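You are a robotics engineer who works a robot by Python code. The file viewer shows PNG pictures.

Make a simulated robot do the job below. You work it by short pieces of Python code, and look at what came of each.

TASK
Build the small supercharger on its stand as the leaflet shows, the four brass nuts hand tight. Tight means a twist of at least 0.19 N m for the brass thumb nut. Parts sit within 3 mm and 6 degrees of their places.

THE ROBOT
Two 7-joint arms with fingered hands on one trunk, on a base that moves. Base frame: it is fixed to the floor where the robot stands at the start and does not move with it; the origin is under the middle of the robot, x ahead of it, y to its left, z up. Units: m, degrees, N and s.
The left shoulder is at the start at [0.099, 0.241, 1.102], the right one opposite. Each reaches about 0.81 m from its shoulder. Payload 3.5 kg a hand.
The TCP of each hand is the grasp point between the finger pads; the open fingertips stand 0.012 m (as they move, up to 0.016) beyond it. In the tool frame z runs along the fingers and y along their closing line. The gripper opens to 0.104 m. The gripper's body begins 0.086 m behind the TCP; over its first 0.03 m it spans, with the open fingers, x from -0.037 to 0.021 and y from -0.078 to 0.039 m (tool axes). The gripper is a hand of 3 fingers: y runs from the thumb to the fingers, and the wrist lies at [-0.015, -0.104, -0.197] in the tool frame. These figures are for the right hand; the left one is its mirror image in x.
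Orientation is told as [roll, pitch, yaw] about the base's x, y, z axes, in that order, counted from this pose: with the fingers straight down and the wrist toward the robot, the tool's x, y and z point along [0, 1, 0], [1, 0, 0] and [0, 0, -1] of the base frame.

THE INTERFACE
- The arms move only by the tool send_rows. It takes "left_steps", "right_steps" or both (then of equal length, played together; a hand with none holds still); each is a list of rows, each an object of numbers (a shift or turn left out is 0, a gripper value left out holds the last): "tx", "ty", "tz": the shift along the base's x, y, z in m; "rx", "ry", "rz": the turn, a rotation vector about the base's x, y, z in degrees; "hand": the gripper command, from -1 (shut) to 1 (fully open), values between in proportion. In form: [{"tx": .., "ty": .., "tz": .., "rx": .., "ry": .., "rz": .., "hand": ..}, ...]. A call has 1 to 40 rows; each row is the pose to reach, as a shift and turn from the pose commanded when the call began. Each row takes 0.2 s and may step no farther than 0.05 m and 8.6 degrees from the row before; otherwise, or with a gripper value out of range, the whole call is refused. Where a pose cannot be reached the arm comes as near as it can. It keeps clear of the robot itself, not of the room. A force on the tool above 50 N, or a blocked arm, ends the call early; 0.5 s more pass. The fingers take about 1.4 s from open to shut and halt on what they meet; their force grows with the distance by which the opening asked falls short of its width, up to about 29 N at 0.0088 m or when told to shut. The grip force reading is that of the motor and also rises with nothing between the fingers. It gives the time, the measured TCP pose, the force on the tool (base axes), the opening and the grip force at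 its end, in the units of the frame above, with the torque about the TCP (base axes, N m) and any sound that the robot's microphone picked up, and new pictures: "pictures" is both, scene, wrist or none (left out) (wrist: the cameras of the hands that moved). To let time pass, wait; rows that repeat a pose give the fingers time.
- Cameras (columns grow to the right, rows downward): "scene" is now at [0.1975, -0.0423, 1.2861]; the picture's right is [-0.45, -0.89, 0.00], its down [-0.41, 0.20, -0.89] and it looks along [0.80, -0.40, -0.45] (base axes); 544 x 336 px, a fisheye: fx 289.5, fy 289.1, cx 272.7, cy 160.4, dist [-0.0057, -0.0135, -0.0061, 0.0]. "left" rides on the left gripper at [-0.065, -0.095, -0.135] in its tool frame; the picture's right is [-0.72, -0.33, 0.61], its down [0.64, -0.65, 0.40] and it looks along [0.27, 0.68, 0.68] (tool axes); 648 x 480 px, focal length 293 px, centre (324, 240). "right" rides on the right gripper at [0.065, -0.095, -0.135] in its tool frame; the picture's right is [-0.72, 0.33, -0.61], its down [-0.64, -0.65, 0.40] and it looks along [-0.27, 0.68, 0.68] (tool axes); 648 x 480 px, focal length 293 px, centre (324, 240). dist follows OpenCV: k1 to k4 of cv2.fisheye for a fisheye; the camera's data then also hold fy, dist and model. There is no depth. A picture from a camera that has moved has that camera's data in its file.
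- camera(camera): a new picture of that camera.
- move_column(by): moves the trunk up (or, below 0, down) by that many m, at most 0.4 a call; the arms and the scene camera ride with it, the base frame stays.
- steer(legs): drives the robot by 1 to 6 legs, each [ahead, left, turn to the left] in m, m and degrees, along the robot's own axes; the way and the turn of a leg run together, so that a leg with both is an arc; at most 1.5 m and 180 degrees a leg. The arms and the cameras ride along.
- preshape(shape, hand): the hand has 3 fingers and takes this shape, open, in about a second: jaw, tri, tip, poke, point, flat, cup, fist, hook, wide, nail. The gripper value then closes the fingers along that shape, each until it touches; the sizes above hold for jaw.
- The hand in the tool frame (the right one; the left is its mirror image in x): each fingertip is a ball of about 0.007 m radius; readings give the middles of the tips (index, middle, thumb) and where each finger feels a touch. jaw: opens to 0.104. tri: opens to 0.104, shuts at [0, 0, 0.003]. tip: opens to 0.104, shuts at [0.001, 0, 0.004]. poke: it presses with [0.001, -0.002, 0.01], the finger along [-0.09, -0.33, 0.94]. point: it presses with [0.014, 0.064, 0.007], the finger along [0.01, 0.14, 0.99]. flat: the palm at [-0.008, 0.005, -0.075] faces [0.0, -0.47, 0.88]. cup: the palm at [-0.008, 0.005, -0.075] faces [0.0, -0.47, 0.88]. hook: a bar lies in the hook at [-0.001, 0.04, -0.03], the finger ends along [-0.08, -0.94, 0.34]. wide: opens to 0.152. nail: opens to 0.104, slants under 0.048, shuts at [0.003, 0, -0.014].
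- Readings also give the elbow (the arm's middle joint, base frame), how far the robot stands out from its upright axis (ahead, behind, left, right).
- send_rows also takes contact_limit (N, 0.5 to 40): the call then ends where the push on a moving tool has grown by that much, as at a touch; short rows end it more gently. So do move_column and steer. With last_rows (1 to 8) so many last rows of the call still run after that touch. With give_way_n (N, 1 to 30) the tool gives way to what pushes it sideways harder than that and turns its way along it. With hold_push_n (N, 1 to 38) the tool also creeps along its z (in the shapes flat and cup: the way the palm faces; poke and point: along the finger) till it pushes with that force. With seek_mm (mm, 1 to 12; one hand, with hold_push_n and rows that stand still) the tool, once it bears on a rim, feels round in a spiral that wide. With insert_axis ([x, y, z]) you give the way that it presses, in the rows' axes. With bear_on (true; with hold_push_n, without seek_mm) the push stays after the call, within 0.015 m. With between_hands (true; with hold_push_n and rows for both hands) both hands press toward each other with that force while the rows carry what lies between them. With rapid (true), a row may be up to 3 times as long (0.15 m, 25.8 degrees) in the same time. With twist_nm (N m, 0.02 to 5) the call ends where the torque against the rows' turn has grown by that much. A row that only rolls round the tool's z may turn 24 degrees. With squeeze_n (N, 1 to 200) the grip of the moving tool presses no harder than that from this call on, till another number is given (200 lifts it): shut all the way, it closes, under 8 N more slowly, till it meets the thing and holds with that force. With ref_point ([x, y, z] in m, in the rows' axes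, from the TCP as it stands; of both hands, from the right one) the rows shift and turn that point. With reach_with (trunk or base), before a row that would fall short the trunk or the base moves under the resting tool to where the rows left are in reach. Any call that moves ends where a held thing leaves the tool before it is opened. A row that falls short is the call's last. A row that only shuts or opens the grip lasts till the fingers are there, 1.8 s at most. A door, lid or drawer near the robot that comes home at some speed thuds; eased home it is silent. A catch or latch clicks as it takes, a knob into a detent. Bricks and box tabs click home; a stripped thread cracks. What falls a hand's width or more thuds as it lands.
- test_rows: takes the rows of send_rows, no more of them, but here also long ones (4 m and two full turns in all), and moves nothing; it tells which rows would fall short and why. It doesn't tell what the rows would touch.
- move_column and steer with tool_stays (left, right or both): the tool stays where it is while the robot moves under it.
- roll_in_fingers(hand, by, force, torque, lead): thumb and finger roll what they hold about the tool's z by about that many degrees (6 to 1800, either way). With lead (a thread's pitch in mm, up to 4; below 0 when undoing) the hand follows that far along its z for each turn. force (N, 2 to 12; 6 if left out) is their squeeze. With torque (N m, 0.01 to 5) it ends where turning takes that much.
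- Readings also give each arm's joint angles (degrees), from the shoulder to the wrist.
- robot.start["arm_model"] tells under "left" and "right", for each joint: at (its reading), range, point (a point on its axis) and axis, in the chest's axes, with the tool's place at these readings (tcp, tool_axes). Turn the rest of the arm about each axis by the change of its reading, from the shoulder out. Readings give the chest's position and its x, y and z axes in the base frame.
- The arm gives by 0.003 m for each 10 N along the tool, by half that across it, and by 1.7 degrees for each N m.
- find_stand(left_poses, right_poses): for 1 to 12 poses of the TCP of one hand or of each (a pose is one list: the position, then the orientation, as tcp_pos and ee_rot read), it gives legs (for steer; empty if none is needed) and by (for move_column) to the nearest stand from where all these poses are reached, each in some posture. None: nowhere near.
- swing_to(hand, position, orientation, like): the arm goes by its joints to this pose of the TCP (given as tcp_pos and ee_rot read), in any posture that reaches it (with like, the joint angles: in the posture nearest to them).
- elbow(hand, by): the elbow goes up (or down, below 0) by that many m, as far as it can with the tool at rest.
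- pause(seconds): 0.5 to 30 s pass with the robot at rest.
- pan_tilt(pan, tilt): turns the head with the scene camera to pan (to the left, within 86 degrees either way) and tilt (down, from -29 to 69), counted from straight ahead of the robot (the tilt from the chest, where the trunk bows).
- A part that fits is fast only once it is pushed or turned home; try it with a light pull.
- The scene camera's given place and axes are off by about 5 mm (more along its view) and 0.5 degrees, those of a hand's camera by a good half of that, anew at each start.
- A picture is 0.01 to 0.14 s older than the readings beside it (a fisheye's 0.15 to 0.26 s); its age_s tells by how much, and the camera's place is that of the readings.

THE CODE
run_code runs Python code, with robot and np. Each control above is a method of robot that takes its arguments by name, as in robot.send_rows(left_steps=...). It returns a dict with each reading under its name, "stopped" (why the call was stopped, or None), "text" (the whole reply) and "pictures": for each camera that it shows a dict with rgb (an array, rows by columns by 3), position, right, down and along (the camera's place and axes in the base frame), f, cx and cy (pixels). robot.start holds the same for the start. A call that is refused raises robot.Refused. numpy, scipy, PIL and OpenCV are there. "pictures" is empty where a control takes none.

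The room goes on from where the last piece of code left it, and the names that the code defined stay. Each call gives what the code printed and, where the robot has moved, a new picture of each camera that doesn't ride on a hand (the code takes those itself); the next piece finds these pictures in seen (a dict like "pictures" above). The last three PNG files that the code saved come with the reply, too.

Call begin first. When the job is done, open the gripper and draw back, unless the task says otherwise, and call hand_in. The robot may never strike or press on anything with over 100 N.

Request:
begin()

```text
The code runs in /workdir/runs/start0.
time: 0.0
left_tcp_pos: [0.5221, 0.0222, 1.1763]
left_ee_rot: [-0.1, 0.0, 0.1]
left_wrist_force: [-1.1, 0.0, -1.0]
left_moment: [-0.03, 0.02, 0.0]
left_width: 0.1034
left_finger_force: 0.1
left_shape: jaw
left_fingertips: [[-0.0065, 0.0584, 0.003], [0.0108, 0.0592, 0.0033], [0.0002, -0.0593, 0.0023]]
left_joint angles: [121.0, 8.6, -58.5, 85.2, 66.9, -115.2, 66.1]
left_elbow: [0.3818, 0.2625, 1.2123]
right_tcp_pos: [0.3926, -0.4099, 1.2322]
right_ee_rot: [-0.1, 0.1, 0.0]
right_wrist_force: [-0.3, 0.0, -0.3]
right_moment: [-0.01, 0.0, 0.01]
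right_width: 0.1036
right_finger_force: 0.1
right_shape: jaw
right_fingertips: [[0.0056, 0.0585, 0.0034], [-0.0115, 0.0586, 0.0038], [-0.0006, -0.059, 0.0017]]
right_joint angles: [33.1, 122.4, 19.9, 99.3, -59.5, 85.5, -161.4]
right_elbow: [0.0634, -0.4895, 1.2701]
trunk travel left (down, up): [-0.2, 0.554]
robot x, y, heading: [0.0026, -0.0013, 0.1]
stands out: [0.599, 0.24, 0.332, 0.563]
chest position: [0.0811, 0.0004, 1.1065]
chest axes: [[0.9752, 0.0, -0.2213], [0.0, 1.0, 0.0], [0.2213, 0.0, 0.9752]]
head pan, tilt: [-26.5, 27.0]
at 0 s; pictures: scene
```

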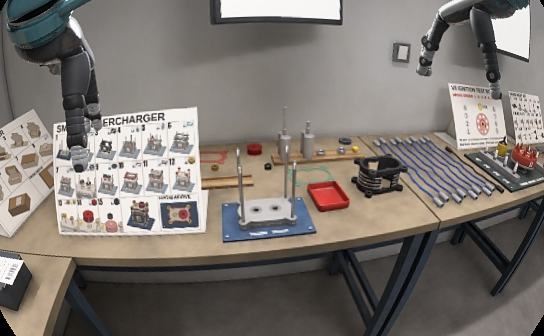

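```python
from PIL import Image
import cv2, json
print({k:(v if k not in('pictures',) else None) for k,v in robot.start.items() if k!='text'})
p=robot.start['pictures']['scene']
print({k:v for k,v in p.items() if k!='rgb'})
def save(pic,name,s=1):
    a=pic['rgb'] if isinstance(pic,dict) else pic
    im=Image.fromarray(np.asarray(a).astype(np.uint8))
    if s!=1: im=im.resize((int(im.width*s),int(im.height*s)),Image.LANCZOS)
    im.save(name)
save(p,'scene.png',3)
for c in ('left','right'):
    r=robot.camera(camera=c)
    print(r.keys())
    save(r['pictures'][c],c+'.png',1.5)
```

```text
{'stopped': None, 'time': 0.0, 'left_tcp_pos': [0.5221, 0.0222, 1.1763], 'left_ee_rot': [-0.1, 0.0, 0.1], 'left_wrist_force': [-1.1, 0.0, -1.0], 'left_moment': [-0.03, 0.02, 0.0], 'left_width': 0.1034, 'left_finger_force': 0.1, 'left_shape': 'jaw', 'left_fingertips': [[-0.0065, 0.0584, 0.003], [0.0108, 0.0592, 0.0033], [0.0002, -0.0593, 0.0023]], 'left_joint angles': [121.0, 8.6, -58.5, 85.2, 66.9, -115.2, 66.1], 'left_elbow': [0.3818, 0.2625, 1.2123], 'right_tcp_pos': [0.3926, -0.4099, 1.2322], 'right_ee_rot': [-0.1, 0.1, 0.0], 'right_wrist_force': [-0.3, 0.0, -0.3], 'right_moment': [-0.01, 0.0, 0.01], 'right_width': 0.1036, 'right_finger_force': 0.1, 'right_shape': 'jaw', 'right_fingertips': [[0.0056, 0.0585, 0.0034], [-0.0115, 0.0586, 0.0038], [-0.0006, -0.059, 0.0017]], 'right_joint angles': [33.1, 122.4, 19.9, 99.3, -59.5, 85.5, -161.4], 'right_elbow': [0.0634, -0.4895, 1.2701], 'trunk travel left (down, up)': [-0.2, 0.554], 'robot x, y, heading': [0.0026, -0.0013, 0.1], 'stands out': [0.599, 0.24, 0.332, 0.563], 'chest position': [0.0811, 0.0004, 1.1065], 'chest axes': [[0.9752, 0.0, -0.2213], [0.0, 1.0, 0.0], [0.2213, 0.0, 0.9752]], 'head pan, tilt': [-26.5, 27.0], 'pictures':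 None, 'arm_model': {'left': {'at': [121.0, 8.62, -58.52, 85.22, 66.9, -115.17, 66.14], 'range': [[-66.0, 170.0], [-23.0, 147.0], [-147.0, 147.0], [2.0, 144.0], [-164.0, 164.0], [-115.0, 115.0], [-172.0, 172.0]], 'point': [[0.02, 0.1735, 0.0], [0.02, 0.2405, 0.0], [0.0967, 0.2541, 0.0461], [0.271, 0.2615, 0.1683], [0.2878, 0.194, 0.2311], [0.2711, 0.0373, 0.336], [0.3131, 0.0373, 0.3004]], 'axis': [[0.0, -1.0, 0.0], [-0.5151, 0.0, 0.8571], [-0.8475, -0.1498, -0.5093], [0.5063, -0.5163, -0.6907], [0.0883, 0.8278, -0.5541], [-0.5904, -0.4045, -0.6984], [-0.7636, -0.0001, 0.6456]], 'slides': [False, False, False, False, False, False, False], 'tcp': [0.4166, 0.0223, 0.1667], 'tool_axes': [[-0.0001, 1.0, 0.0001], [0.9752, 0.0001, 0.2213], [0.2213, 0.0001, -0.9752]]}, 'right': {'at': [33.06, 122.36, 19.91, 99.32, -59.5, 85.51, -161.43], 'range': [[-66.0, 170.0], [-23.0, 147.0], [-147.0, 147.0], [2.0, 144.0], [-164.0, 164.0], [-115.0, 115.0], [-172.0, 172.0]], 'point': [[0.02, -0.1735, 0.0], [0.02, -0.2405, 0.0], [-0.0064, -0.317, 0.0406], [-0.0499, -0.4901, 0.1569], [0.0044, -0.485, 0.233], [0.1313, -0.425, 0.3601], [0.1733, -0.425, 0.3246]], 'axis': [[0.0, -1.0, 0.0], [-0.8381, 0.0, -0.5455], [-0.2919, -0.8447, 0.4485], [-0.7186, 0.5032, 0.48], [0.6701, 0.3167, 0.6713], [-0.2046, 0.9482, -0.243], [0.7638, -0.0006, -0.6454]], 'slides': [False, False, False, False, False, False, False], 'tcp': [0.2769, -0.41, 0.1909], 'tool_axes': [[0.0009, 1.0, 0.0002], [0.9751, -0.0009, 0.2216], [0.2216, 0.0, -0.9751]]}}}
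{'position': array([ 0.1975, -0.0423,  1.2861]), 'right': array([-0.4462, -0.8949,  0.    ]), 'down': array([-0.4062,  0.2026, -0.891 ]), 'along': array([ 0.7974, -0.3976, -0.4539]), 'f': 289.5, 'cx': 272.7, 'cy': 160.4, 'fy': 289.1, 'dist': array([-0.0057, -0.0135, -0.0061,  0.    ]), 'model': 'fisheye', 'age_s': 0.231}
dict_keys(['stopped', 'text', 'taken', 'pictures'])
dict_keys(['stopped', 'text', 'taken', 'pictures'])
at 0 s; pictures: scene.png, left.png, right.png
```

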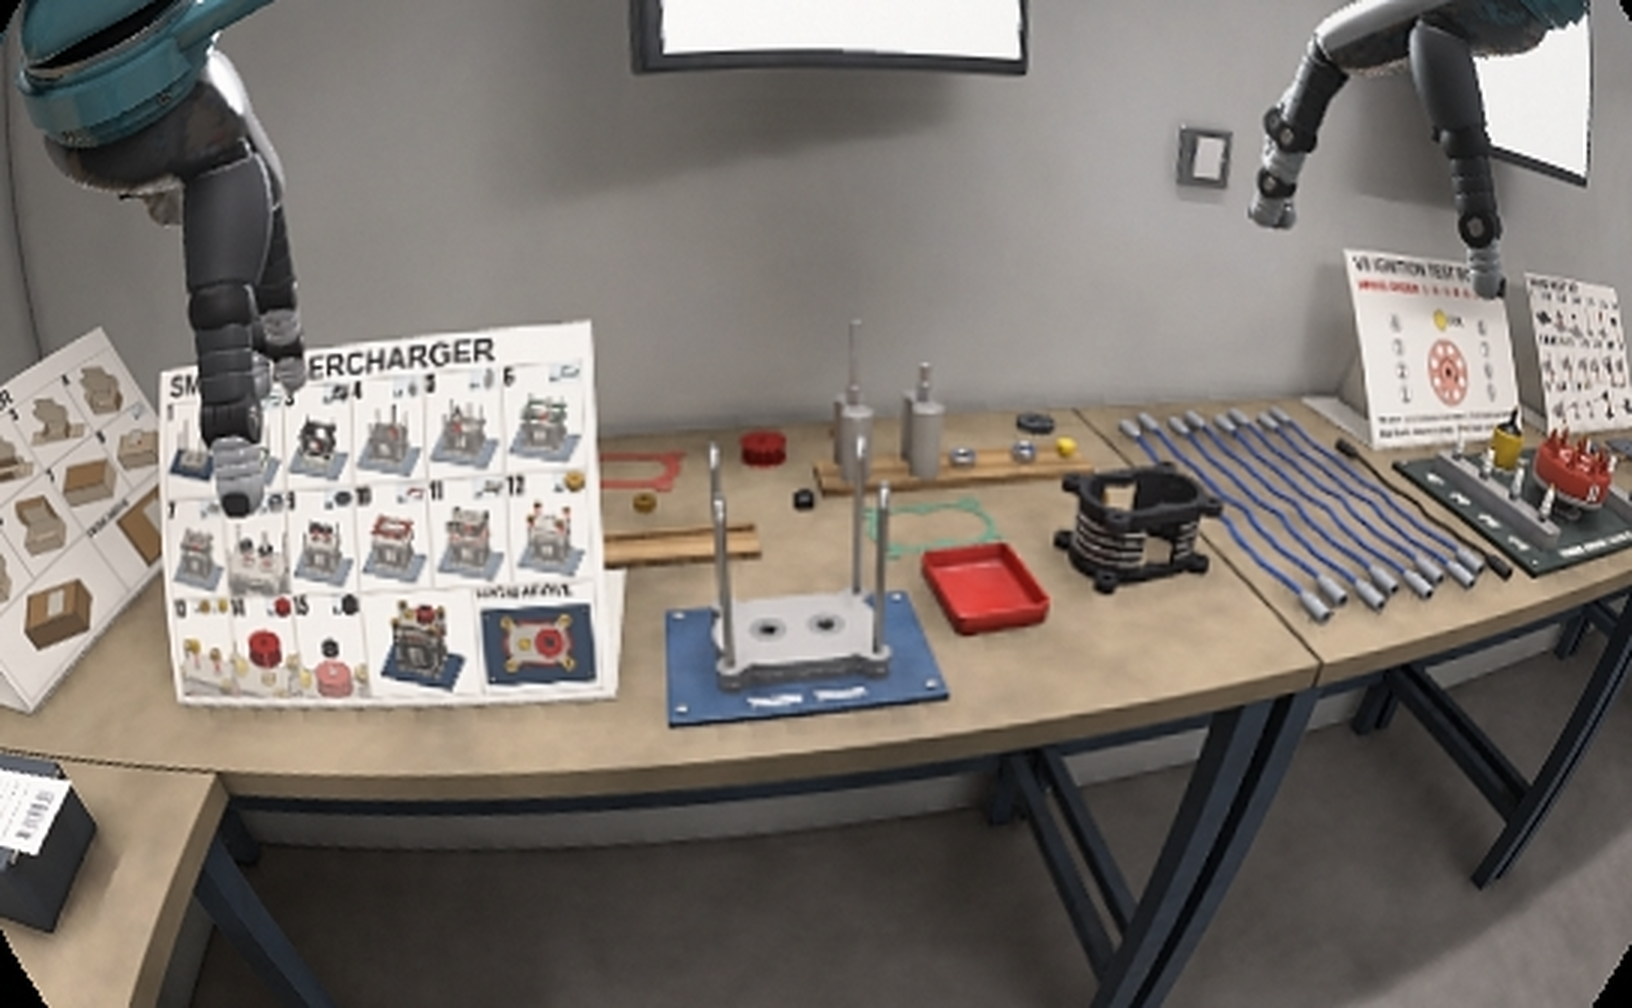

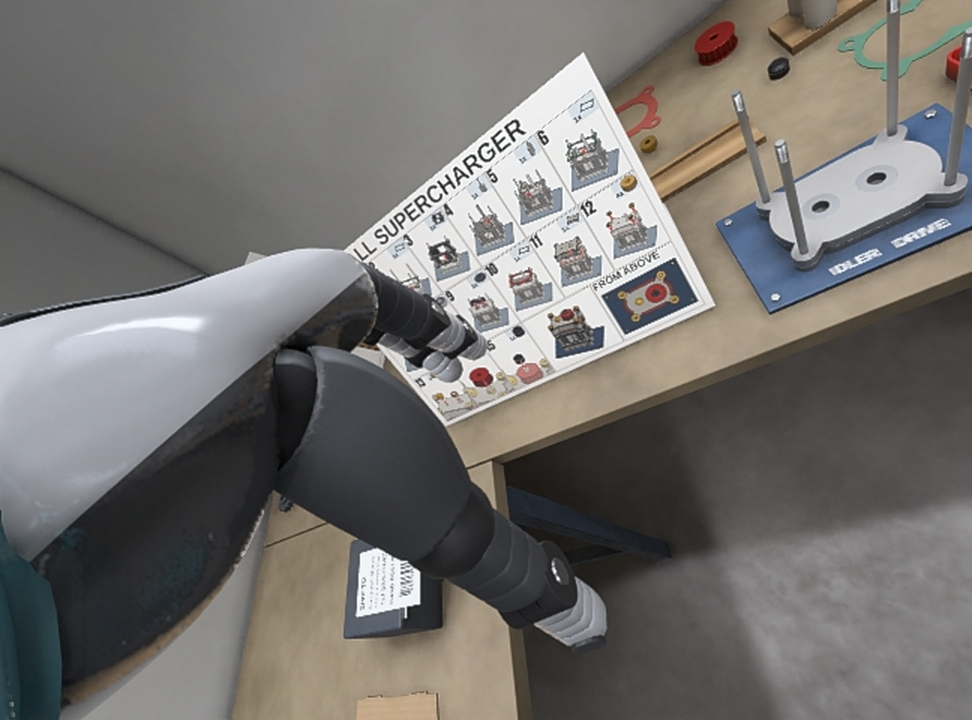

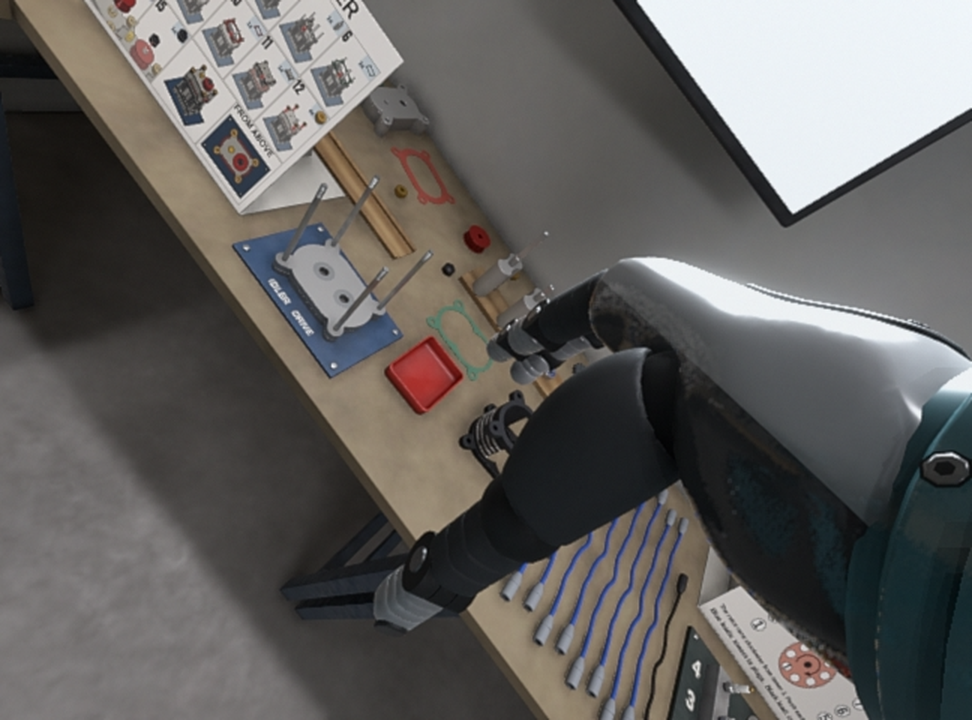

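```python
from scipy.spatial.transform import Rotation as Rot
def ray(p,u,v):
    if p.get('model')=='fisheye':
        K=np.array([[p['f'],0,p['cx']],[0,p['fy'],p['cy']],[0,0,1]])
        x=(u-p['cx'])/p['f']; y=(v-p['cy'])/p['fy']
        td=np.hypot(x,y); k=p['dist']; t=td
        for i in range(20):
            t=td/(1+k[0]*t**2+k[1]*t**4+k[2]*t**6+k[3]*t**8)
        s=np.sin(t)/max(td,1e-9)
        d=np.array(p['right'])*x*s+np.array(p['down'])*y*s+np.array(p['along'])*np.cos(t)
    else:
        d=np.array(p['right'])*(u-p['cx'])/p['f']+np.array(p['down'])*(v-p['cy'])/p['f']+np.array(p['along'])
    return np.array(p['position'],float),d/np.linalg.norm(d)
def proj(p,X):
    X=np.asarray(X,float); d=X-np.array(p['position'])
    x=d@np.array(p['right']);y=d@np.array(p['down']);z=d@np.array(p['along'])
    if p.get('model')=='fisheye':
        r=np.hypot(x,y); t=np.arctan2(r,z); k=p['dist']
        td=t*(1+k[0]*t**2+k[1]*t**4+k[2]*t**6+k[3]*t**8)
        return np.stack([p['cx']+p['f']*td*x/r,p['cy']+p['fy']*td*y/r],-1)
    return np.stack([p['cx']+p['f']*x/z,p['cy']+p['f']*y/z],-1)
def onz(p,u,v,z):
    o,d=ray(p,u,v); return o+d*(z-o[2])/d[2]
def tri(obs):
    A=np.zeros((3,3));b=np.zeros(3);R=[]
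    for p,u,v in obs:
        o,d=ray(p,u,v);M=np.eye(3)-np.outer(d,d);A+=M;b+=M@o;R.append((o,M))
    X=np.linalg.solve(A,b)
    return X,[round(float(np.linalg.norm(M@(X-o)))*1000,1) for o,M in R]
np.set_printoptions(precision=4,suppress=True,linewidth=160)
S0=robot.start['pictures']['scene']
L0=robot.camera(camera='left')['pictures']['left']
R0=robot.camera(camera='right')['pictures']['right']
print({k:v for k,v in L0.items() if k!='rgb'})
def t3(s=None,l=None,r=None):
    o=[]
    if s:o.append((S0,s[0]/3,s[1]/3))
    if l:o.append((L0,l[0]/1.5,l[1]/1.5))
    if r:o.append((R0,r[0]/1.5,r[1]/1.5))
    return tri(o)
print('plate FL',t3((668,724),(771,312),(233,244)))
print('plate FR',t3((947,697),None,(332,376)))
print('idler hole',t3((768,628),(821,206),(324,270)))
print('drive hole',t3((825,623),(876,178),(344,298)))
print('leaf TR',t3((590,321),(583,53),(402,61)))
print('leaf BR',t3((616,697),(714,305),(241,212)))
print('leaf BL',t3((180,703),(449,424),None))
print('pulley',t3((763,445),(716,42),(477,238)))
print('stud FL top',t3((719,497),(781,143),(324,185)))
print('stud BL top',t3((714,445),(737,94),(376,178)))
print('table corner',t3((218,772),(497,461),None))
```

```text
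{'position': array([ 0.4277, -0.0431,  1.3107]), 'right': array([-0.3256, -0.7197, -0.6132]), 'down': array([-0.6534,  0.64  , -0.4044]), 'along': array([ 0.6835,  0.269 , -0.6787]), 'f': 293.4, 'cx': 324.0, 'cy': 240.0, 'age_s': 0.096}
plate FL (array([ 0.6829, -0.1625,  0.8298]), [6.3, 5.2, 1.6])
plate FR (array([ 0.6217, -0.3692,  0.8239]), [0.5, 0.5])
idler hole (array([ 0.7271, -0.2657,  0.8591]), [4.7, 3.5, 1.4])
drive hole (array([ 0.7127, -0.3107,  0.8589]), [4.6, 3.3, 1.9])
leaf TR (array([ 0.8717, -0.1793,  1.0894]), [7.9, 3.5, 5.9])
leaf BR (array([ 0.7351, -0.1333,  0.8262]), [4.9, 4.3, 1.7])
leaf BL (array([0.8711, 0.2693, 0.8195]), [8.4, 8.4])
pulley (array([ 1.0699, -0.4111,  0.8495]), [7.7, 3.0, 6.3])
stud FL top (array([ 0.699 , -0.2215,  1.0041]), [5.2, 3.5, 2.4])
stud BL top (array([ 0.7764, -0.2467,  1.0044]), [6.0, 2.5, 4.6])
table corner (array([0.75  , 0.2094, 0.8299]), [8.4, 8.4])
at 0 s; pictures: none, as the robot has not moved
```

```python
import time
RREF=np.array([[0,1,0],[1,0,0],[0,0,-1]],float).T
def rpy2R(e): return Rot.from_euler('xyz',e,degrees=True).as_matrix()@RREF
def R2rpy(R): return Rot.from_matrix(R@RREF.T).as_euler('xyz',degrees=True)
ST={'r':robot.start}
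def upd(r):
    if 'left_tcp_pos' in r: ST['r']=r
    return r
def pose(h):
    r=ST['r']; return np.array(r[h+'_tcp_pos'],float),rpy2R(r[h+'_ee_rot'])
def brief(r,h=None):
    hs=[h] if h else ['left','right']
    print('t',r.get('time'),'stopped:',r.get('stopped'))
    for h in hs:
        print(' ',h,'pos',r[h+'_tcp_pos'],'rot',r[h+'_ee_rot'],'F',r[h+'_wrist_force'],'M',r[h+'_moment'],'w',r[h+'_width'],'gf',r[h+'_finger_force'],'q',r[h+'_joint angles'])
r=upd(robot.pan_tilt(pan=0,tilt=55)); save(r['pictures']['scene'],'a.png',2); Sa=r['pictures']['scene']
print(r['text'])
r=upd(robot.pan_tilt(pan=45,tilt=45)); save(r['pictures']['scene'],'b.png',2); Sb=r['pictures']['scene']
r=upd(robot.pan_tilt(pan=-55,tilt=50)); save(r['pictures']['scene'],'c.png',2); Sc=r['pictures']['scene']
```

```text
time: 1.3
left_tcp_pos: [0.5221, 0.0222, 1.1763]
left_ee_rot: [-0.1, 0.0, 0.1]
left_wrist_force: [0.7, 0.9, 0.1]
left_moment: [-0.01, 0.02, 0.0]
left_width: 0.1034
left_finger_force: 0.0
left_shape: jaw
left_fingertips: [[-0.0065, 0.0584, 0.003], [0.0108, 0.0592, 0.0033], [0.0002, -0.0593, 0.0023]]
left_joint angles: [121.0, 8.6, -58.5, 85.2, 66.9, -115.2, 66.1]
left_elbow: [0.3818, 0.2625, 1.2123]
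right_tcp_pos: [0.3926, -0.4099, 1.2322]
right_ee_rot: [-0.1, 0.1, 0.0]
right_wrist_force: [0.0, -0.6, 0.4]
right_moment: [0.01, 0.03, 0.01]
right_width: 0.1036
right_finger_force: 0.1
right_shape: jaw
right_fingertips: [[0.0056, 0.0585, 0.0034], [-0.0115, 0.0586, 0.0038], [-0.0006, -0.059, 0.0017]]
right_joint angles: [33.1, 122.4, 19.9, 99.3, -59.5, 85.5, -161.4]
right_elbow: [0.0634, -0.4895, 1.2701]
trunk travel left (down, up): [-0.2, 0.554]
robot x, y, heading: [0.0026, -0.0013, 0.1]
stands out: [0.599, 0.24, 0.332, 0.563]
chest position: [0.0811, 0.0004, 1.1065]
chest axes: [[0.9752, 0.0, -0.2213], [0.0, 1.0, 0.0], [0.2213, 0.0, 0.9752]]
head pan, tilt: [0.0, 55.1]
at 5 s; pictures: scene, a.png, b.png, c.png
```

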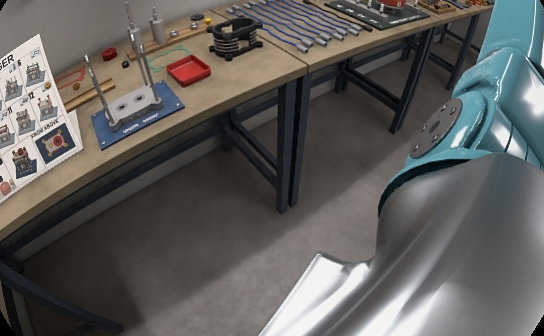

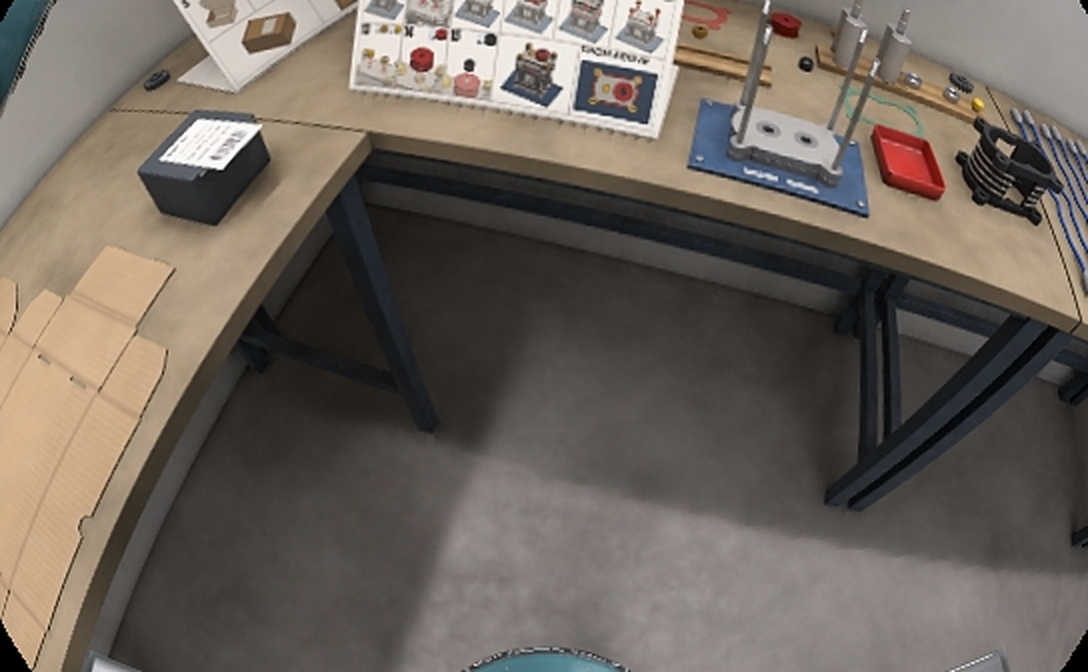

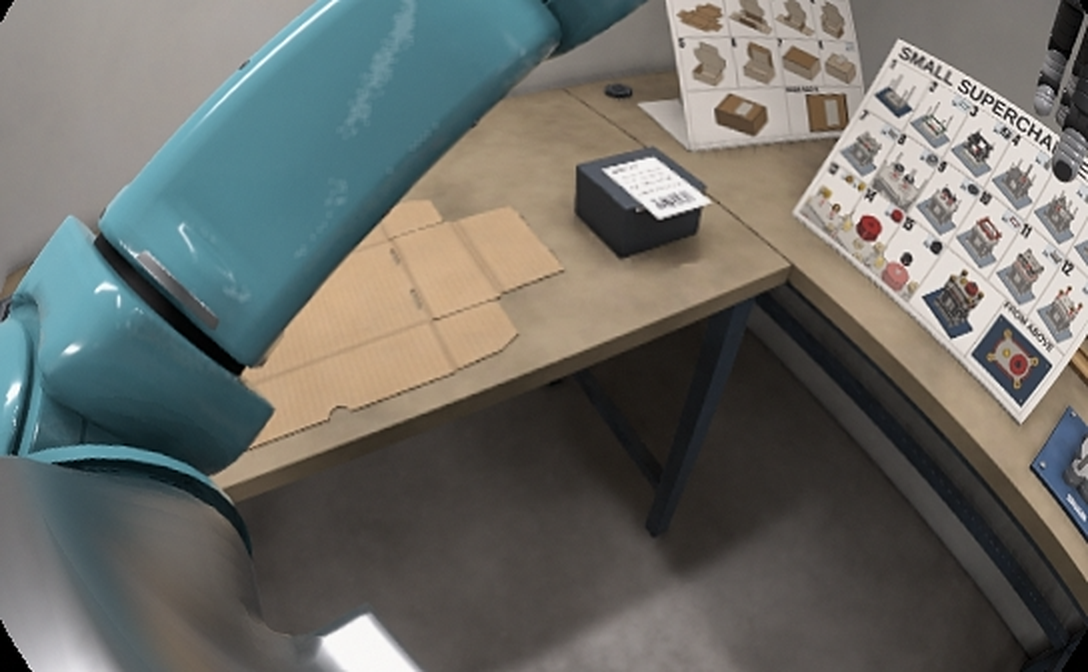

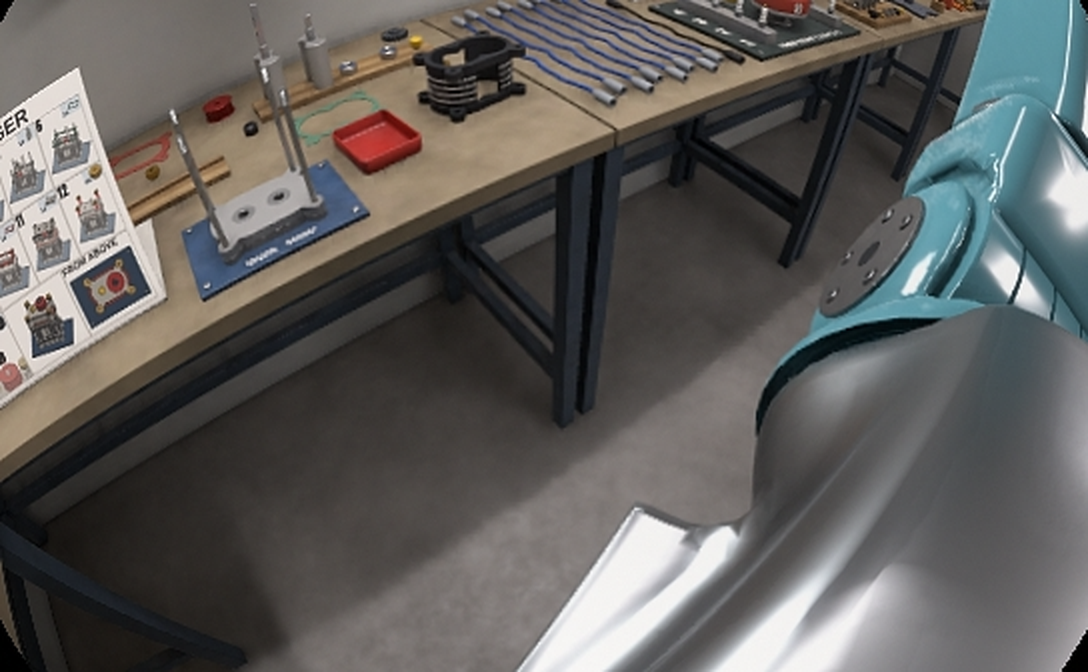

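```python
# table edge from scene pictures
for (u,v) in [(372/2,131/2),(1078/2,321/2),(700/2,196/2)]:
    print(onz(Sa,u,v,0.82))
print(onz(Sb,790/2,267/2,0.82),onz(Sb,215/2,487/2,0.82),onz(Sc,615/2,130/2,0.82))
print('legs',onz(Sa,428/2,430/2,0),onz(Sa,840/2,505/2,0))
r=upd(robot.pan_tilt(pan=0,tilt=35))
r=upd(robot.steer(legs=[[0,0,-17],[0.2,0,0]]))
print(r['text'])
save(r['pictures']['scene'],'a.png',2.5)
```

```text
[0.7771 0.2207 0.82  ]
[ 0.4827 -0.7047  0.82  ]
[ 0.6509 -0.1704  0.82  ]
[0.7692 0.2185 0.82  ] [0.1062 0.4316 0.82  ] [ 0.488  -0.7084  0.82  ]
legs [0.7389 0.2785 0.    ] [ 0.517  -0.7049  0.    ]
time: 9.5
left_tcp_pos: [0.7007, -0.1947, 1.1749]
left_ee_rot: [-0.1, 0.0, -17.4]
left_wrist_force: [-0.2, 0.0, 0.4]
left_moment: [0.05, 0.02, 0.02]
left_width: 0.1034
left_finger_force: 0.1
left_shape: jaw
left_fingertips: [[-0.0065, 0.0584, 0.003], [0.0108, 0.0592, 0.0033], [0.0002, -0.0593, 0.0023]]
left_joint angles: [121.0, 8.6, -58.5, 85.2, 66.9, -115.2, 66.1]
left_elbow: [0.6326, 0.075, 1.2121]
right_tcp_pos: [0.4459, -0.5681, 1.2312]
right_ee_rot: [0.0, 0.0, -17.4]
right_wrist_force: [-0.2, 0.5, -0.9]
right_moment: [0.0, 0.04, -0.01]
right_width: 0.1036
right_finger_force: 0.1
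right_shape: jaw
right_fingertips: [[0.0056, 0.0585, 0.0034], [-0.0115, 0.0586, 0.0038], [-0.0006, -0.059, 0.0017]]
right_joint angles: [33.1, 122.4, 19.9, 99.3, -59.5, 85.5, -161.4]
right_elbow: [0.1127, -0.5507, 1.2707]
trunk travel left (down, up): [-0.2, 0.554]
robot x, y, heading: [0.1961, -0.0567, -17.3]
stands out: [0.599, 0.24, 0.332, 0.563]
chest position: [0.27, -0.0836, 1.1065]
chest axes: [[0.9306, -0.2911, -0.2218], [0.2986, 0.9544, 0.0], [0.2117, -0.0662, 0.9751]]
head pan, tilt: [0.1, 35.0]
at 10 s; pictures: scene, a.png
```

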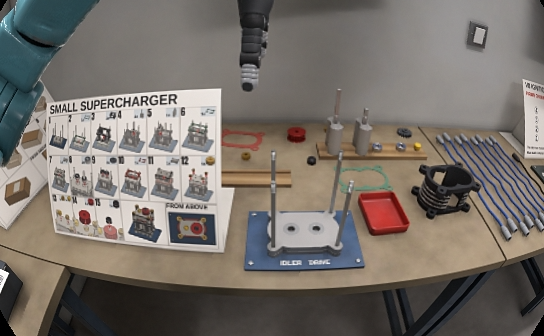

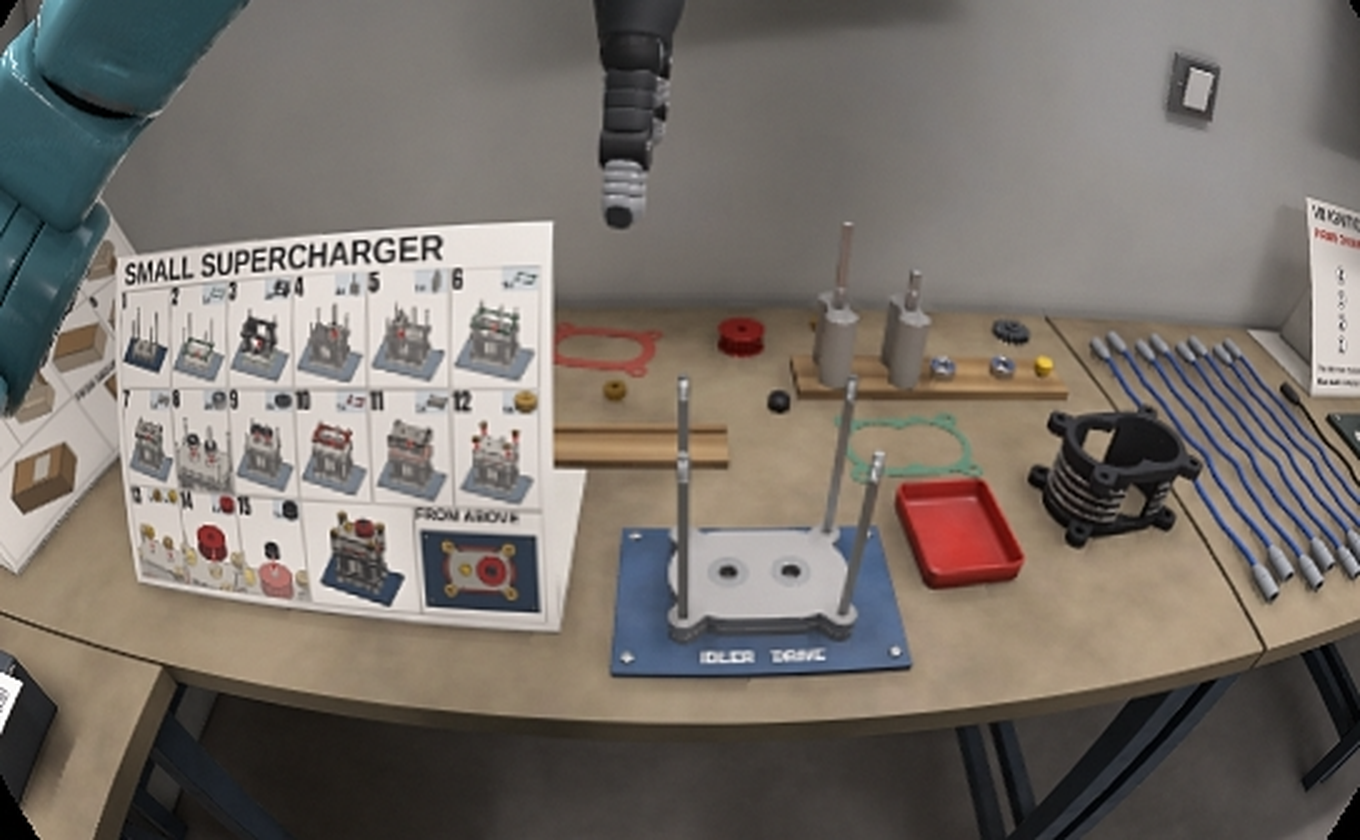

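```python
TH=-17.3
Q=Rot.from_euler('z',TH,degrees=True).as_matrix()
def picW(p):
    q=dict(p)
    for k in('position','right','down','along'): q[k]=Q.T@np.array(p[k],float)
    return q
def cam(c): return picW(robot.camera(camera=c)['pictures'][c])
def pose(h):
    r=ST['r']; return Q.T@np.array(r[h+'_tcp_pos'],float),Q.T@rpy2R(r[h+'_ee_rot'])
def E(roll=0,pitch=0,yaw=0): return rpy2R([roll,pitch,yaw])
def force(h): return Q.T@np.array(ST['r'][h+'_wrist_force'],float)
def brief(r=None,h=None):
    r=r or ST['r']
    hs=[h] if h else ['left','right']
    print('t',r.get('time'),'stopped:',r.get('stopped'), {k:v for k,v in r.items() if any(s in k for s in('sound','touch','heard','short','note'))})
    for h in hs:
        p=Q.T@np.array(r[h+'_tcp_pos']);R=Q.T@rpy2R(r[h+'_ee_rot'])
        print(' ',h,'pos',p,'rpy',R2rpy(R).round(1),'F',(Q.T@np.array(r[h+'_wrist_force'])).round(1),'M',(Q.T@np.array(r[h+'_moment'])).round(2),'w',r[h+'_width'],'gf',r[h+'_finger_force'],'q',r[h+'_joint angles'])
def row(d=(0,0,0),rv=(0,0,0),hand=None):
    d=Q@np.array(d,float);rv=Q@np.array(rv,float)
    o=dict(tx=float(d[0]),ty=float(d[1]),tz=float(d[2]),rx=float(rv[0]),ry=float(rv[1]),rz=float(rv[2]))
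    if hand is not None:o['hand']=float(hand)
    return o
def mkrows(h,pos=None,R=None,step=0.03,ang=7,hand=None,hold=0):
    p0,R0_=pose(h)
    d=np.zeros(3) if pos is None else np.array(pos,float)-p0
    rv=np.zeros(3) if R is None else Rot.from_matrix(R@R0_.T).as_rotvec(degrees=True)
    n=max(1,int(np.ceil(np.linalg.norm(d)/step)),int(np.ceil(np.linalg.norm(rv)/ang)))
    n=min(n,40-hold)
    return [row(d*(i+1)/n,rv*(i+1)/n,hand) for i in range(n)]+[row(d,rv,hand)]*hold
def send(h,rows,v=True,**kw):
    for k in('ref_point','insert_axis'):
        if k in kw: kw[k]=[float(x) for x in Q@np.array(kw[k],float)]
    r=upd(robot.send_rows(**{h+'_steps':rows},**kw))
    if v or r['stopped']: brief(r,h)
    return r
def move(h,pos=None,R=None,step=0.03,ang=7,hand=None,hold=0,v=True,**kw):
    return send(h,mkrows(h,pos,R,step,ang,hand,hold),v=v,**kw)
def rel(h,d=(0,0,0),rv=(0,0,0),step=0.02,ang=6,hand=None,hold=0,v=True,**kw):
    d=np.array(d,float);rv=np.array(rv,float)
    n=max(1,int(np.ceil(np.linalg.norm(d)/step)),int(np.ceil(np.linalg.norm(rv)/ang)));n=min(n,40-hold)
    return send(h,[row(d*(i+1)/n,rv*(i+1)/n,hand) for i in range(n)]+[row(d,rv,hand)]*hold,v=v,**kw)
def test(h,pos=None,R=None):
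    r=robot.test_rows(**{h+'_steps':mkrows(h,pos,R)}); return r['text']
def Bpose(pos,R): return [float(x) for x in Q@np.array(pos,float)],[float(x) for x in R2rpy(Q@R)]
def swing(h,pos,R,like=None,v=True):
    p,o=Bpose(pos,R); kw={} if like is None else {'like':[float(x) for x in like]}
    r=upd(robot.swing_to(hand=h,position=p,orientation=o,**kw))
    if v:brief(r,h)
    return r
def stand(left=None,right=None):
    kw={}
    if left: kw['left_poses']=[sum(Bpose(p,R),[]) for p,R in left]
    if right: kw['right_poses']=[sum(Bpose(p,R),[]) for p,R in right]
    return robot.find_stand(**kw)['text']
brief()
S1=picW(r['pictures']['scene'])
for n,(u,v,z) in dict(leafBL=(137,581,.82),leafBR=(559,631,.82),plateFL=(612,674,.826),plateFR=(912,668,.826),plateBL=(622,530,.826),edge=(740,722,.82),back=(740,308,.82),tray=(958,535,.83),housing=(1110,505,.82),green=(910,447,.82),red=(605,348,.82),nut=(614,392,.825),pulley=(741,340,.83),cap=(778,403,.825),gear=(1010,333,.825),rotA=(835,380,.835),rotB=(903,382,.835)).items():
    print(n,onz(S1,u/2.5,v/2.5,z))
S0w=picW(S0)
print(tri([(S1,553/2.5,223/2.5),(S0w,590/3,321/3),(picW(L0),583/1.5,53/1.5)]),tri([(S1,117/2.5,256/2.5),(S0w,161/3,372/3)]))
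print(Q.T@np.array(ST['r']['chest position']))
```

```text
t 9.5 stopped: None {}
  left pos [0.7269 0.0225 1.1749] rpy [-0.1  0.  -0.1] F [-0.2 -0.1  0.4] M [0.04 0.03 0.02] w 0.1034 gf 0.1 q [121.0, 8.6, -58.5, 85.2, 66.9, -115.2, 66.1]
  right pos [ 0.5947 -0.4098  1.2312] rpy [ 0.   0.  -0.1] F [-0.3  0.4 -0.9] M [-0.01  0.04 -0.01] w 0.1036 gf 0.1 q [33.1, 122.4, 19.9, 99.3, -59.5, 85.5, -161.4]
leafBL [0.7494 0.5297 0.82  ]
leafBR [0.7438 0.0955 0.82  ]
plateFL [0.7009 0.0509 0.826 ]
plateFR [ 0.6986 -0.1712  0.826 ]
plateBL [0.8508 0.0522 0.826 ]
edge [ 0.6635 -0.0402  0.82  ]
back [ 1.2741 -0.0782  0.82  ]
tray [ 0.8327 -0.2448  0.83  ]
housing [ 0.8701 -0.4349  0.82  ]
green [ 0.9717 -0.2357  0.82  ]
red [1.1683 0.0946 0.82  ]
nut [1.0649 0.0751 0.825 ]
pulley [ 1.1705 -0.0719  0.83  ]
cap [ 1.0438 -0.1037  0.825 ]
gear [ 1.2097 -0.4476  0.825 ]
rotA [ 1.0744 -0.1711  0.835 ]
rotB [ 1.071  -0.2506  0.835 ]
(array([0.8551, 0.0872, 1.1035]), [1.5, 4.1, 2.6]) (array([0.9042, 0.5261, 1.0895]), [1.0, 1.0])
[0.2826 0.0005 1.1065]
at 10 s; pictures: none, as the robot has not moved
```

```python
r=upd(robot.move_column(by=0.2)); brief(r)
print(Q.T@np.array(r['chest position']),r['chest axes'],r['trunk travel left (down, up)'],r['stands out'])
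print(stand(left=[((0.72,0.25,0.95),E()),((0.72,0.5,0.95),E())]))
print(test('left',(0.68,0.3,1.15),E()))
print(stand(right=[((1.2,-0.45,0.83),E()),((0.775,-0.06,0.88),E()),((0.775,-0.06,1.15),E())]))
```

```text
t 12.6 stopped: None {}
  left pos [0.7273 0.0228 1.3759] rpy [ 0.1  0.  -0.3] F [-0.2 -0.3 -0.9] M [ 0.04 -0.02  0.  ] w 0.1034 gf 0.1 q [105.0, 1.1, -48.2, 71.3, 48.6, -115.2, 50.6]
  right pos [ 0.5957 -0.4097  1.4312] rpy [ 0.1  0.2 -0.1] F [0.3 0.6 0. ] M [ 0.01 -0.03 -0.01] w 0.1036 gf 0.0 q [9.0, 125.4, 26.5, 91.4, -60.1, 80.3, -163.6]
[0.2256 0.001  1.3049] [[0.9526, -0.298, -0.0619], [0.2986, 0.9544, 0.0001], [0.059, -0.0185, 0.9981]] [-0.4, 0.354] [0.599, 0.24, 0.306, 0.551]
legs: []
by: -0.1
every row is in reach
left fingertips at the last pose, as now bent (base frame): [[0.791, 0.061, 1.147], [0.797, 0.077, 1.146], [0.681, 0.101, 1.148]]
legs: [[0.225, -0.225, 0.0], [0.0, 0.0, 30.0]]
by: -0.2
at 13 s; pictures: scene
```

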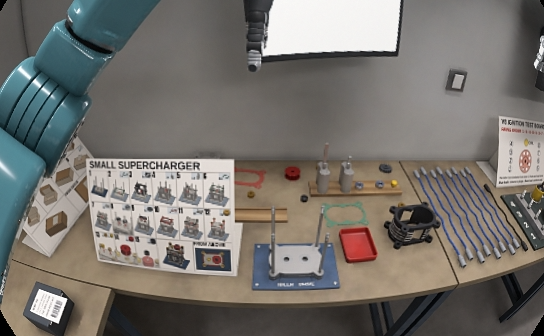

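```python
move('left',(0.66,0.36,1.2),E(),hand=-0.9)
move('left',(0.69,0.40,1.02),E())
print(ST['r']['left_elbow'])
P=cam('left'); save(P,'a.png',2)
LV=[P]
```

```text
t 15.6 stopped: None {}
  left pos [0.6576 0.3595 1.199 ] rpy [-0.2 -0.1  0.3] F [-0.1  0.3  0.4] M [ 0.01  0.   -0.01] w 0.0044 gf 0.0 q [85.5, 77.2, -62.2, 118.1, 73.9, -80.0, 40.3]
t 17.6 stopped: None {}
  left pos [0.691  0.3986 1.0218] rpy [-0.2  0.  -0.2] F [-0.1  0.5 -0.1] M [-0.02 -0.01  0.  ] w 0.0044 gf 0.0 q [64.1, 76.7, -72.0, 107.2, 57.8, -50.9, 39.6]
[0.4766, 0.4055, 1.2634]
at 18 s; pictures: scene, a.png
```

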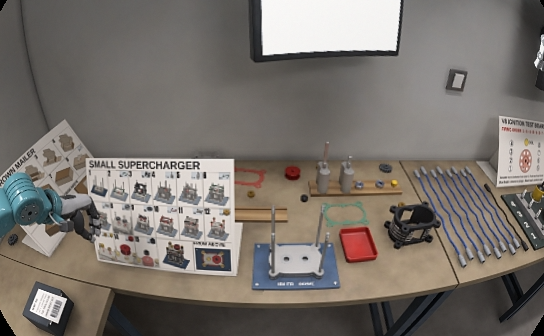

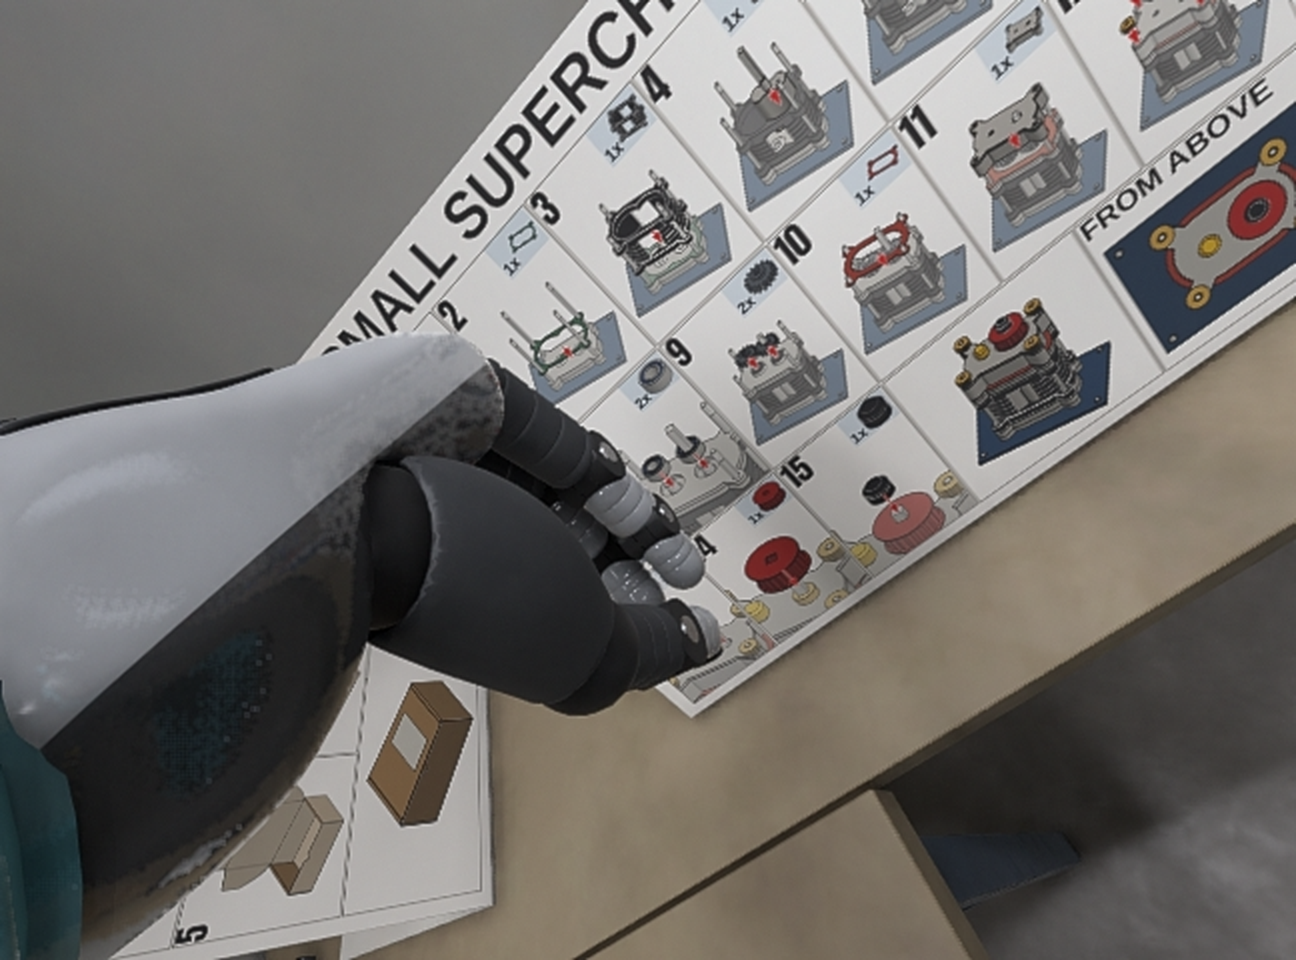

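```python
move('left',(0.69,0.50,1.04),E())
P=cam('left'); save(P,'a.png',2); LV.append(P)
g=[cv2.cvtColor(np.asarray(p['rgb']).astype(np.uint8),cv2.COLOR_RGB2GRAY) for p in LV]
sift=cv2.SIFT_create()
def match(p,q,s=2):
    a,b=[cv2.resize(cv2.cvtColor(np.asarray(x['rgb']).astype(np.uint8),cv2.COLOR_RGB2GRAY),None,fx=s,fy=s,interpolation=cv2.INTER_CUBIC) for x in(p,q)]
    k1,d1=sift.detectAndCompute(a,None);k2,d2=sift.detectAndCompute(b,None)
    m=cv2.BFMatcher().knnMatch(d1,d2,k=2)
    return np.array([[*k1[x.queryIdx].pt,*k2[x.trainIdx].pt] for x,y in m if x.distance<0.75*y.distance])/s
M=match(LV[0],LV[1])
X=[]
for m in M:
    if np.hypot(m[0]-m[2],m[1]-m[3])<5: continue
    x,e=tri([(LV[0],m[0],m[1]),(LV[1],m[2],m[3])])
    if e[0]<1.5 and 0.7<x[0]<0.95 and .83<x[2]<1.12 and 0.05<x[1]<0.55:X.append(x)
X=np.array(X);print(len(X))
A=np.c_[np.ones(len(X)),X[:,1]-0.3,X[:,2]-0.82]
for i in range(3):
    c=np.linalg.lstsq(A,X[:,0],rcond=None)[0];res=X[:,0]-A@c;k=abs(res)<max(0.002,2*res.std());A=A[k];X=X[k]
print(c,res.std(),len(X))
```

```text
t 18.8 stopped: None {}
  left pos [0.6903 0.5036 1.0399] rpy [ 0.3 -0.1  0.2] F [-0.2  0.  -0.1] M [0.02 0.02 0.01] w 0.0044 gf 0.0 q [64.1, 82.3, -69.2, 92.9, 76.6, -45.6, 14.7]
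818
[0.7333 0.0238 0.5748] 0.0007796901535457396 745
at 19 s; pictures: scene, a.png
```

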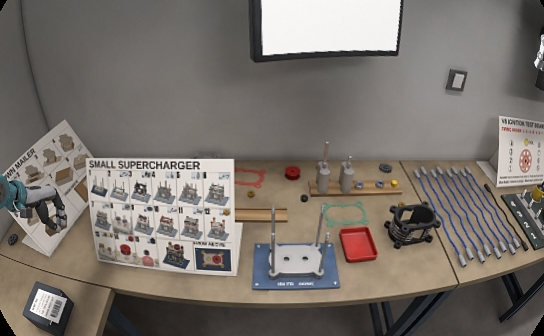

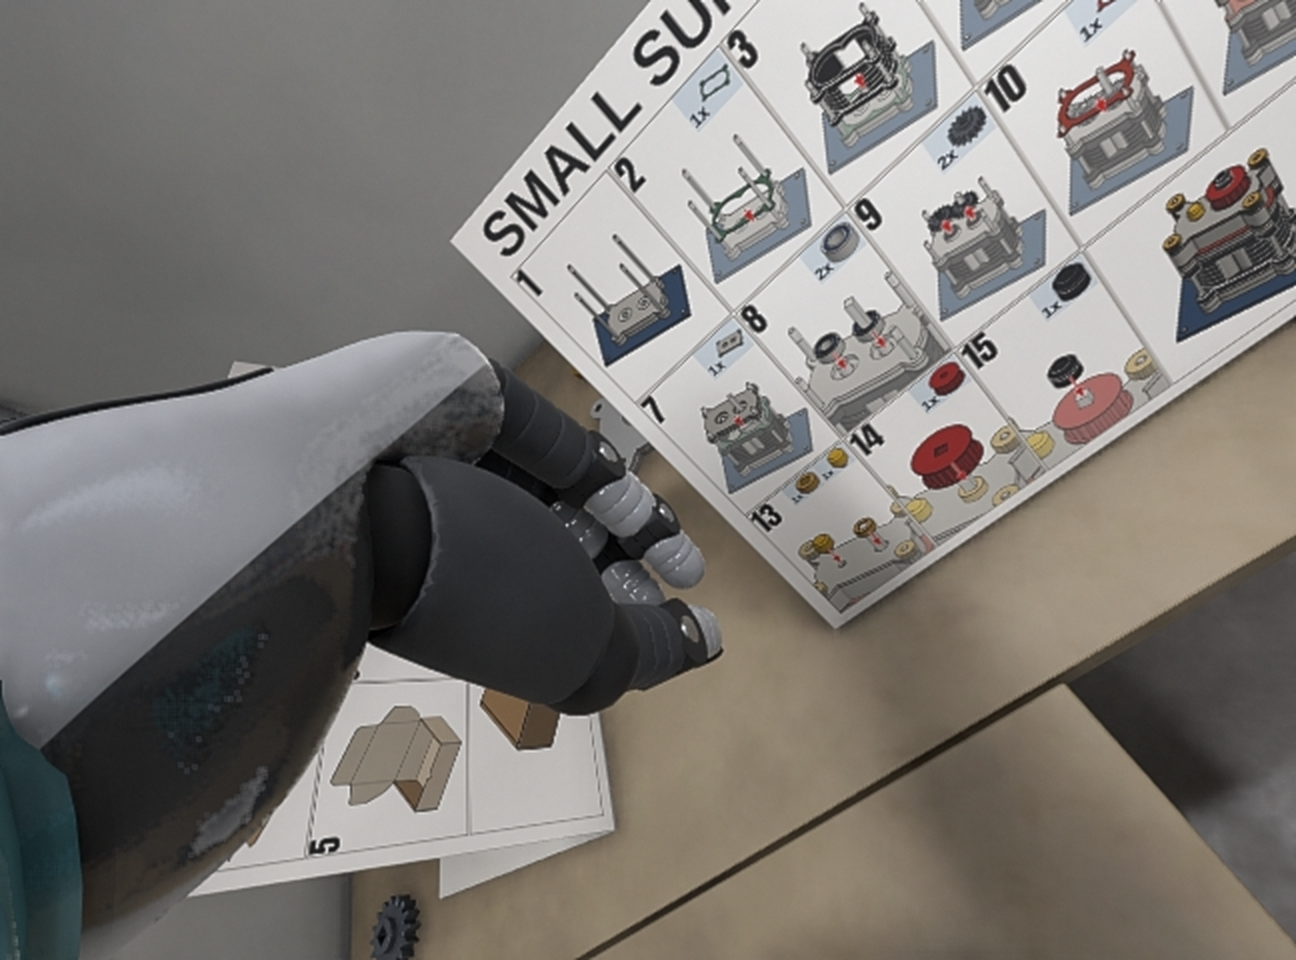

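```python
LC=c.copy()
def leafa(b,z): return LC[0]+LC[1]*(b-0.3)+LC[2]*(z-0.82)
def rect(p,b0,b1,s0,s1,res=5000):
    # s: distance up the slope
    B,Sg=np.meshgrid(np.arange(b0,b1,-1/res),np.arange(s0,s1,-1/res))
    Z=0.82+Sg*np.cos(np.arctan(LC[2]))
    uv=proj(p,np.stack([leafa(B,Z),B,Z],-1)).astype(np.float32)
    return cv2.remap(np.asarray(p['rgb']).astype(np.uint8),uv[...,0],uv[...,1],cv2.INTER_CUBIC)
LV2={}
for z in (0.97,):
  for b in (0.52,0.42,0.32,0.22):
    move('left',(leafa(b,z)-0.065,b,z),E(0,10,0),hold=1)
    LV2[(b,z)]=cam('left')
for i,(k,p) in enumerate(LV2.items()):
    if i>0: save(rect(p,k[0]+0.04,k[0]-0.22,0.31,0.06),f'a{i}.png')
```

```text
t 21.1 stopped: None {}
  left pos [0.7588 0.5173 0.9692] rpy [ 0.2 10.1  0.1] F [ 1.   0.2 -0.1] M [-0.02 -0.04 -0.03] w 0.0044 gf 0.1 q [71.1, 57.3, -75.5, 53.1, 85.7, -52.4, -6.0]
t 22.2 stopped: None {}
  left pos [0.757  0.4215 0.9687] rpy [-0.2 10.1  0.1] F [-0.3  0.7 -0.4] M [0.   0.02 0.  ] w 0.0044 gf 0.1 q [70.7, 58.1, -77.6, 73.8, 72.0, -54.0, 18.9]
t 23.6 stopped: None {}
  left pos [0.7553 0.3198 0.9718] rpy [-0.2 10.2 -0.4] F [-0.9  0.2 -0.6] M [0.02 0.01 0.01] w 0.0044 gf 0.1 q [71.8, 52.0, -80.0, 85.0, 61.1, -59.4, 38.1]
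t 25.0 stopped: None {}
  left pos [0.7509 0.2209 0.9705] rpy [0.3 9.9 0.2] F [-0.4 -1.   0.2] M [ 0.01  0.01 -0.01] w 0.0044 gf 0.1 q [72.6, 41.6, -82.1, 89.5, 52.8, -66.7, 53.4]
at 25 s; pictures: scene, a1.png, a2.png, a3.png
```

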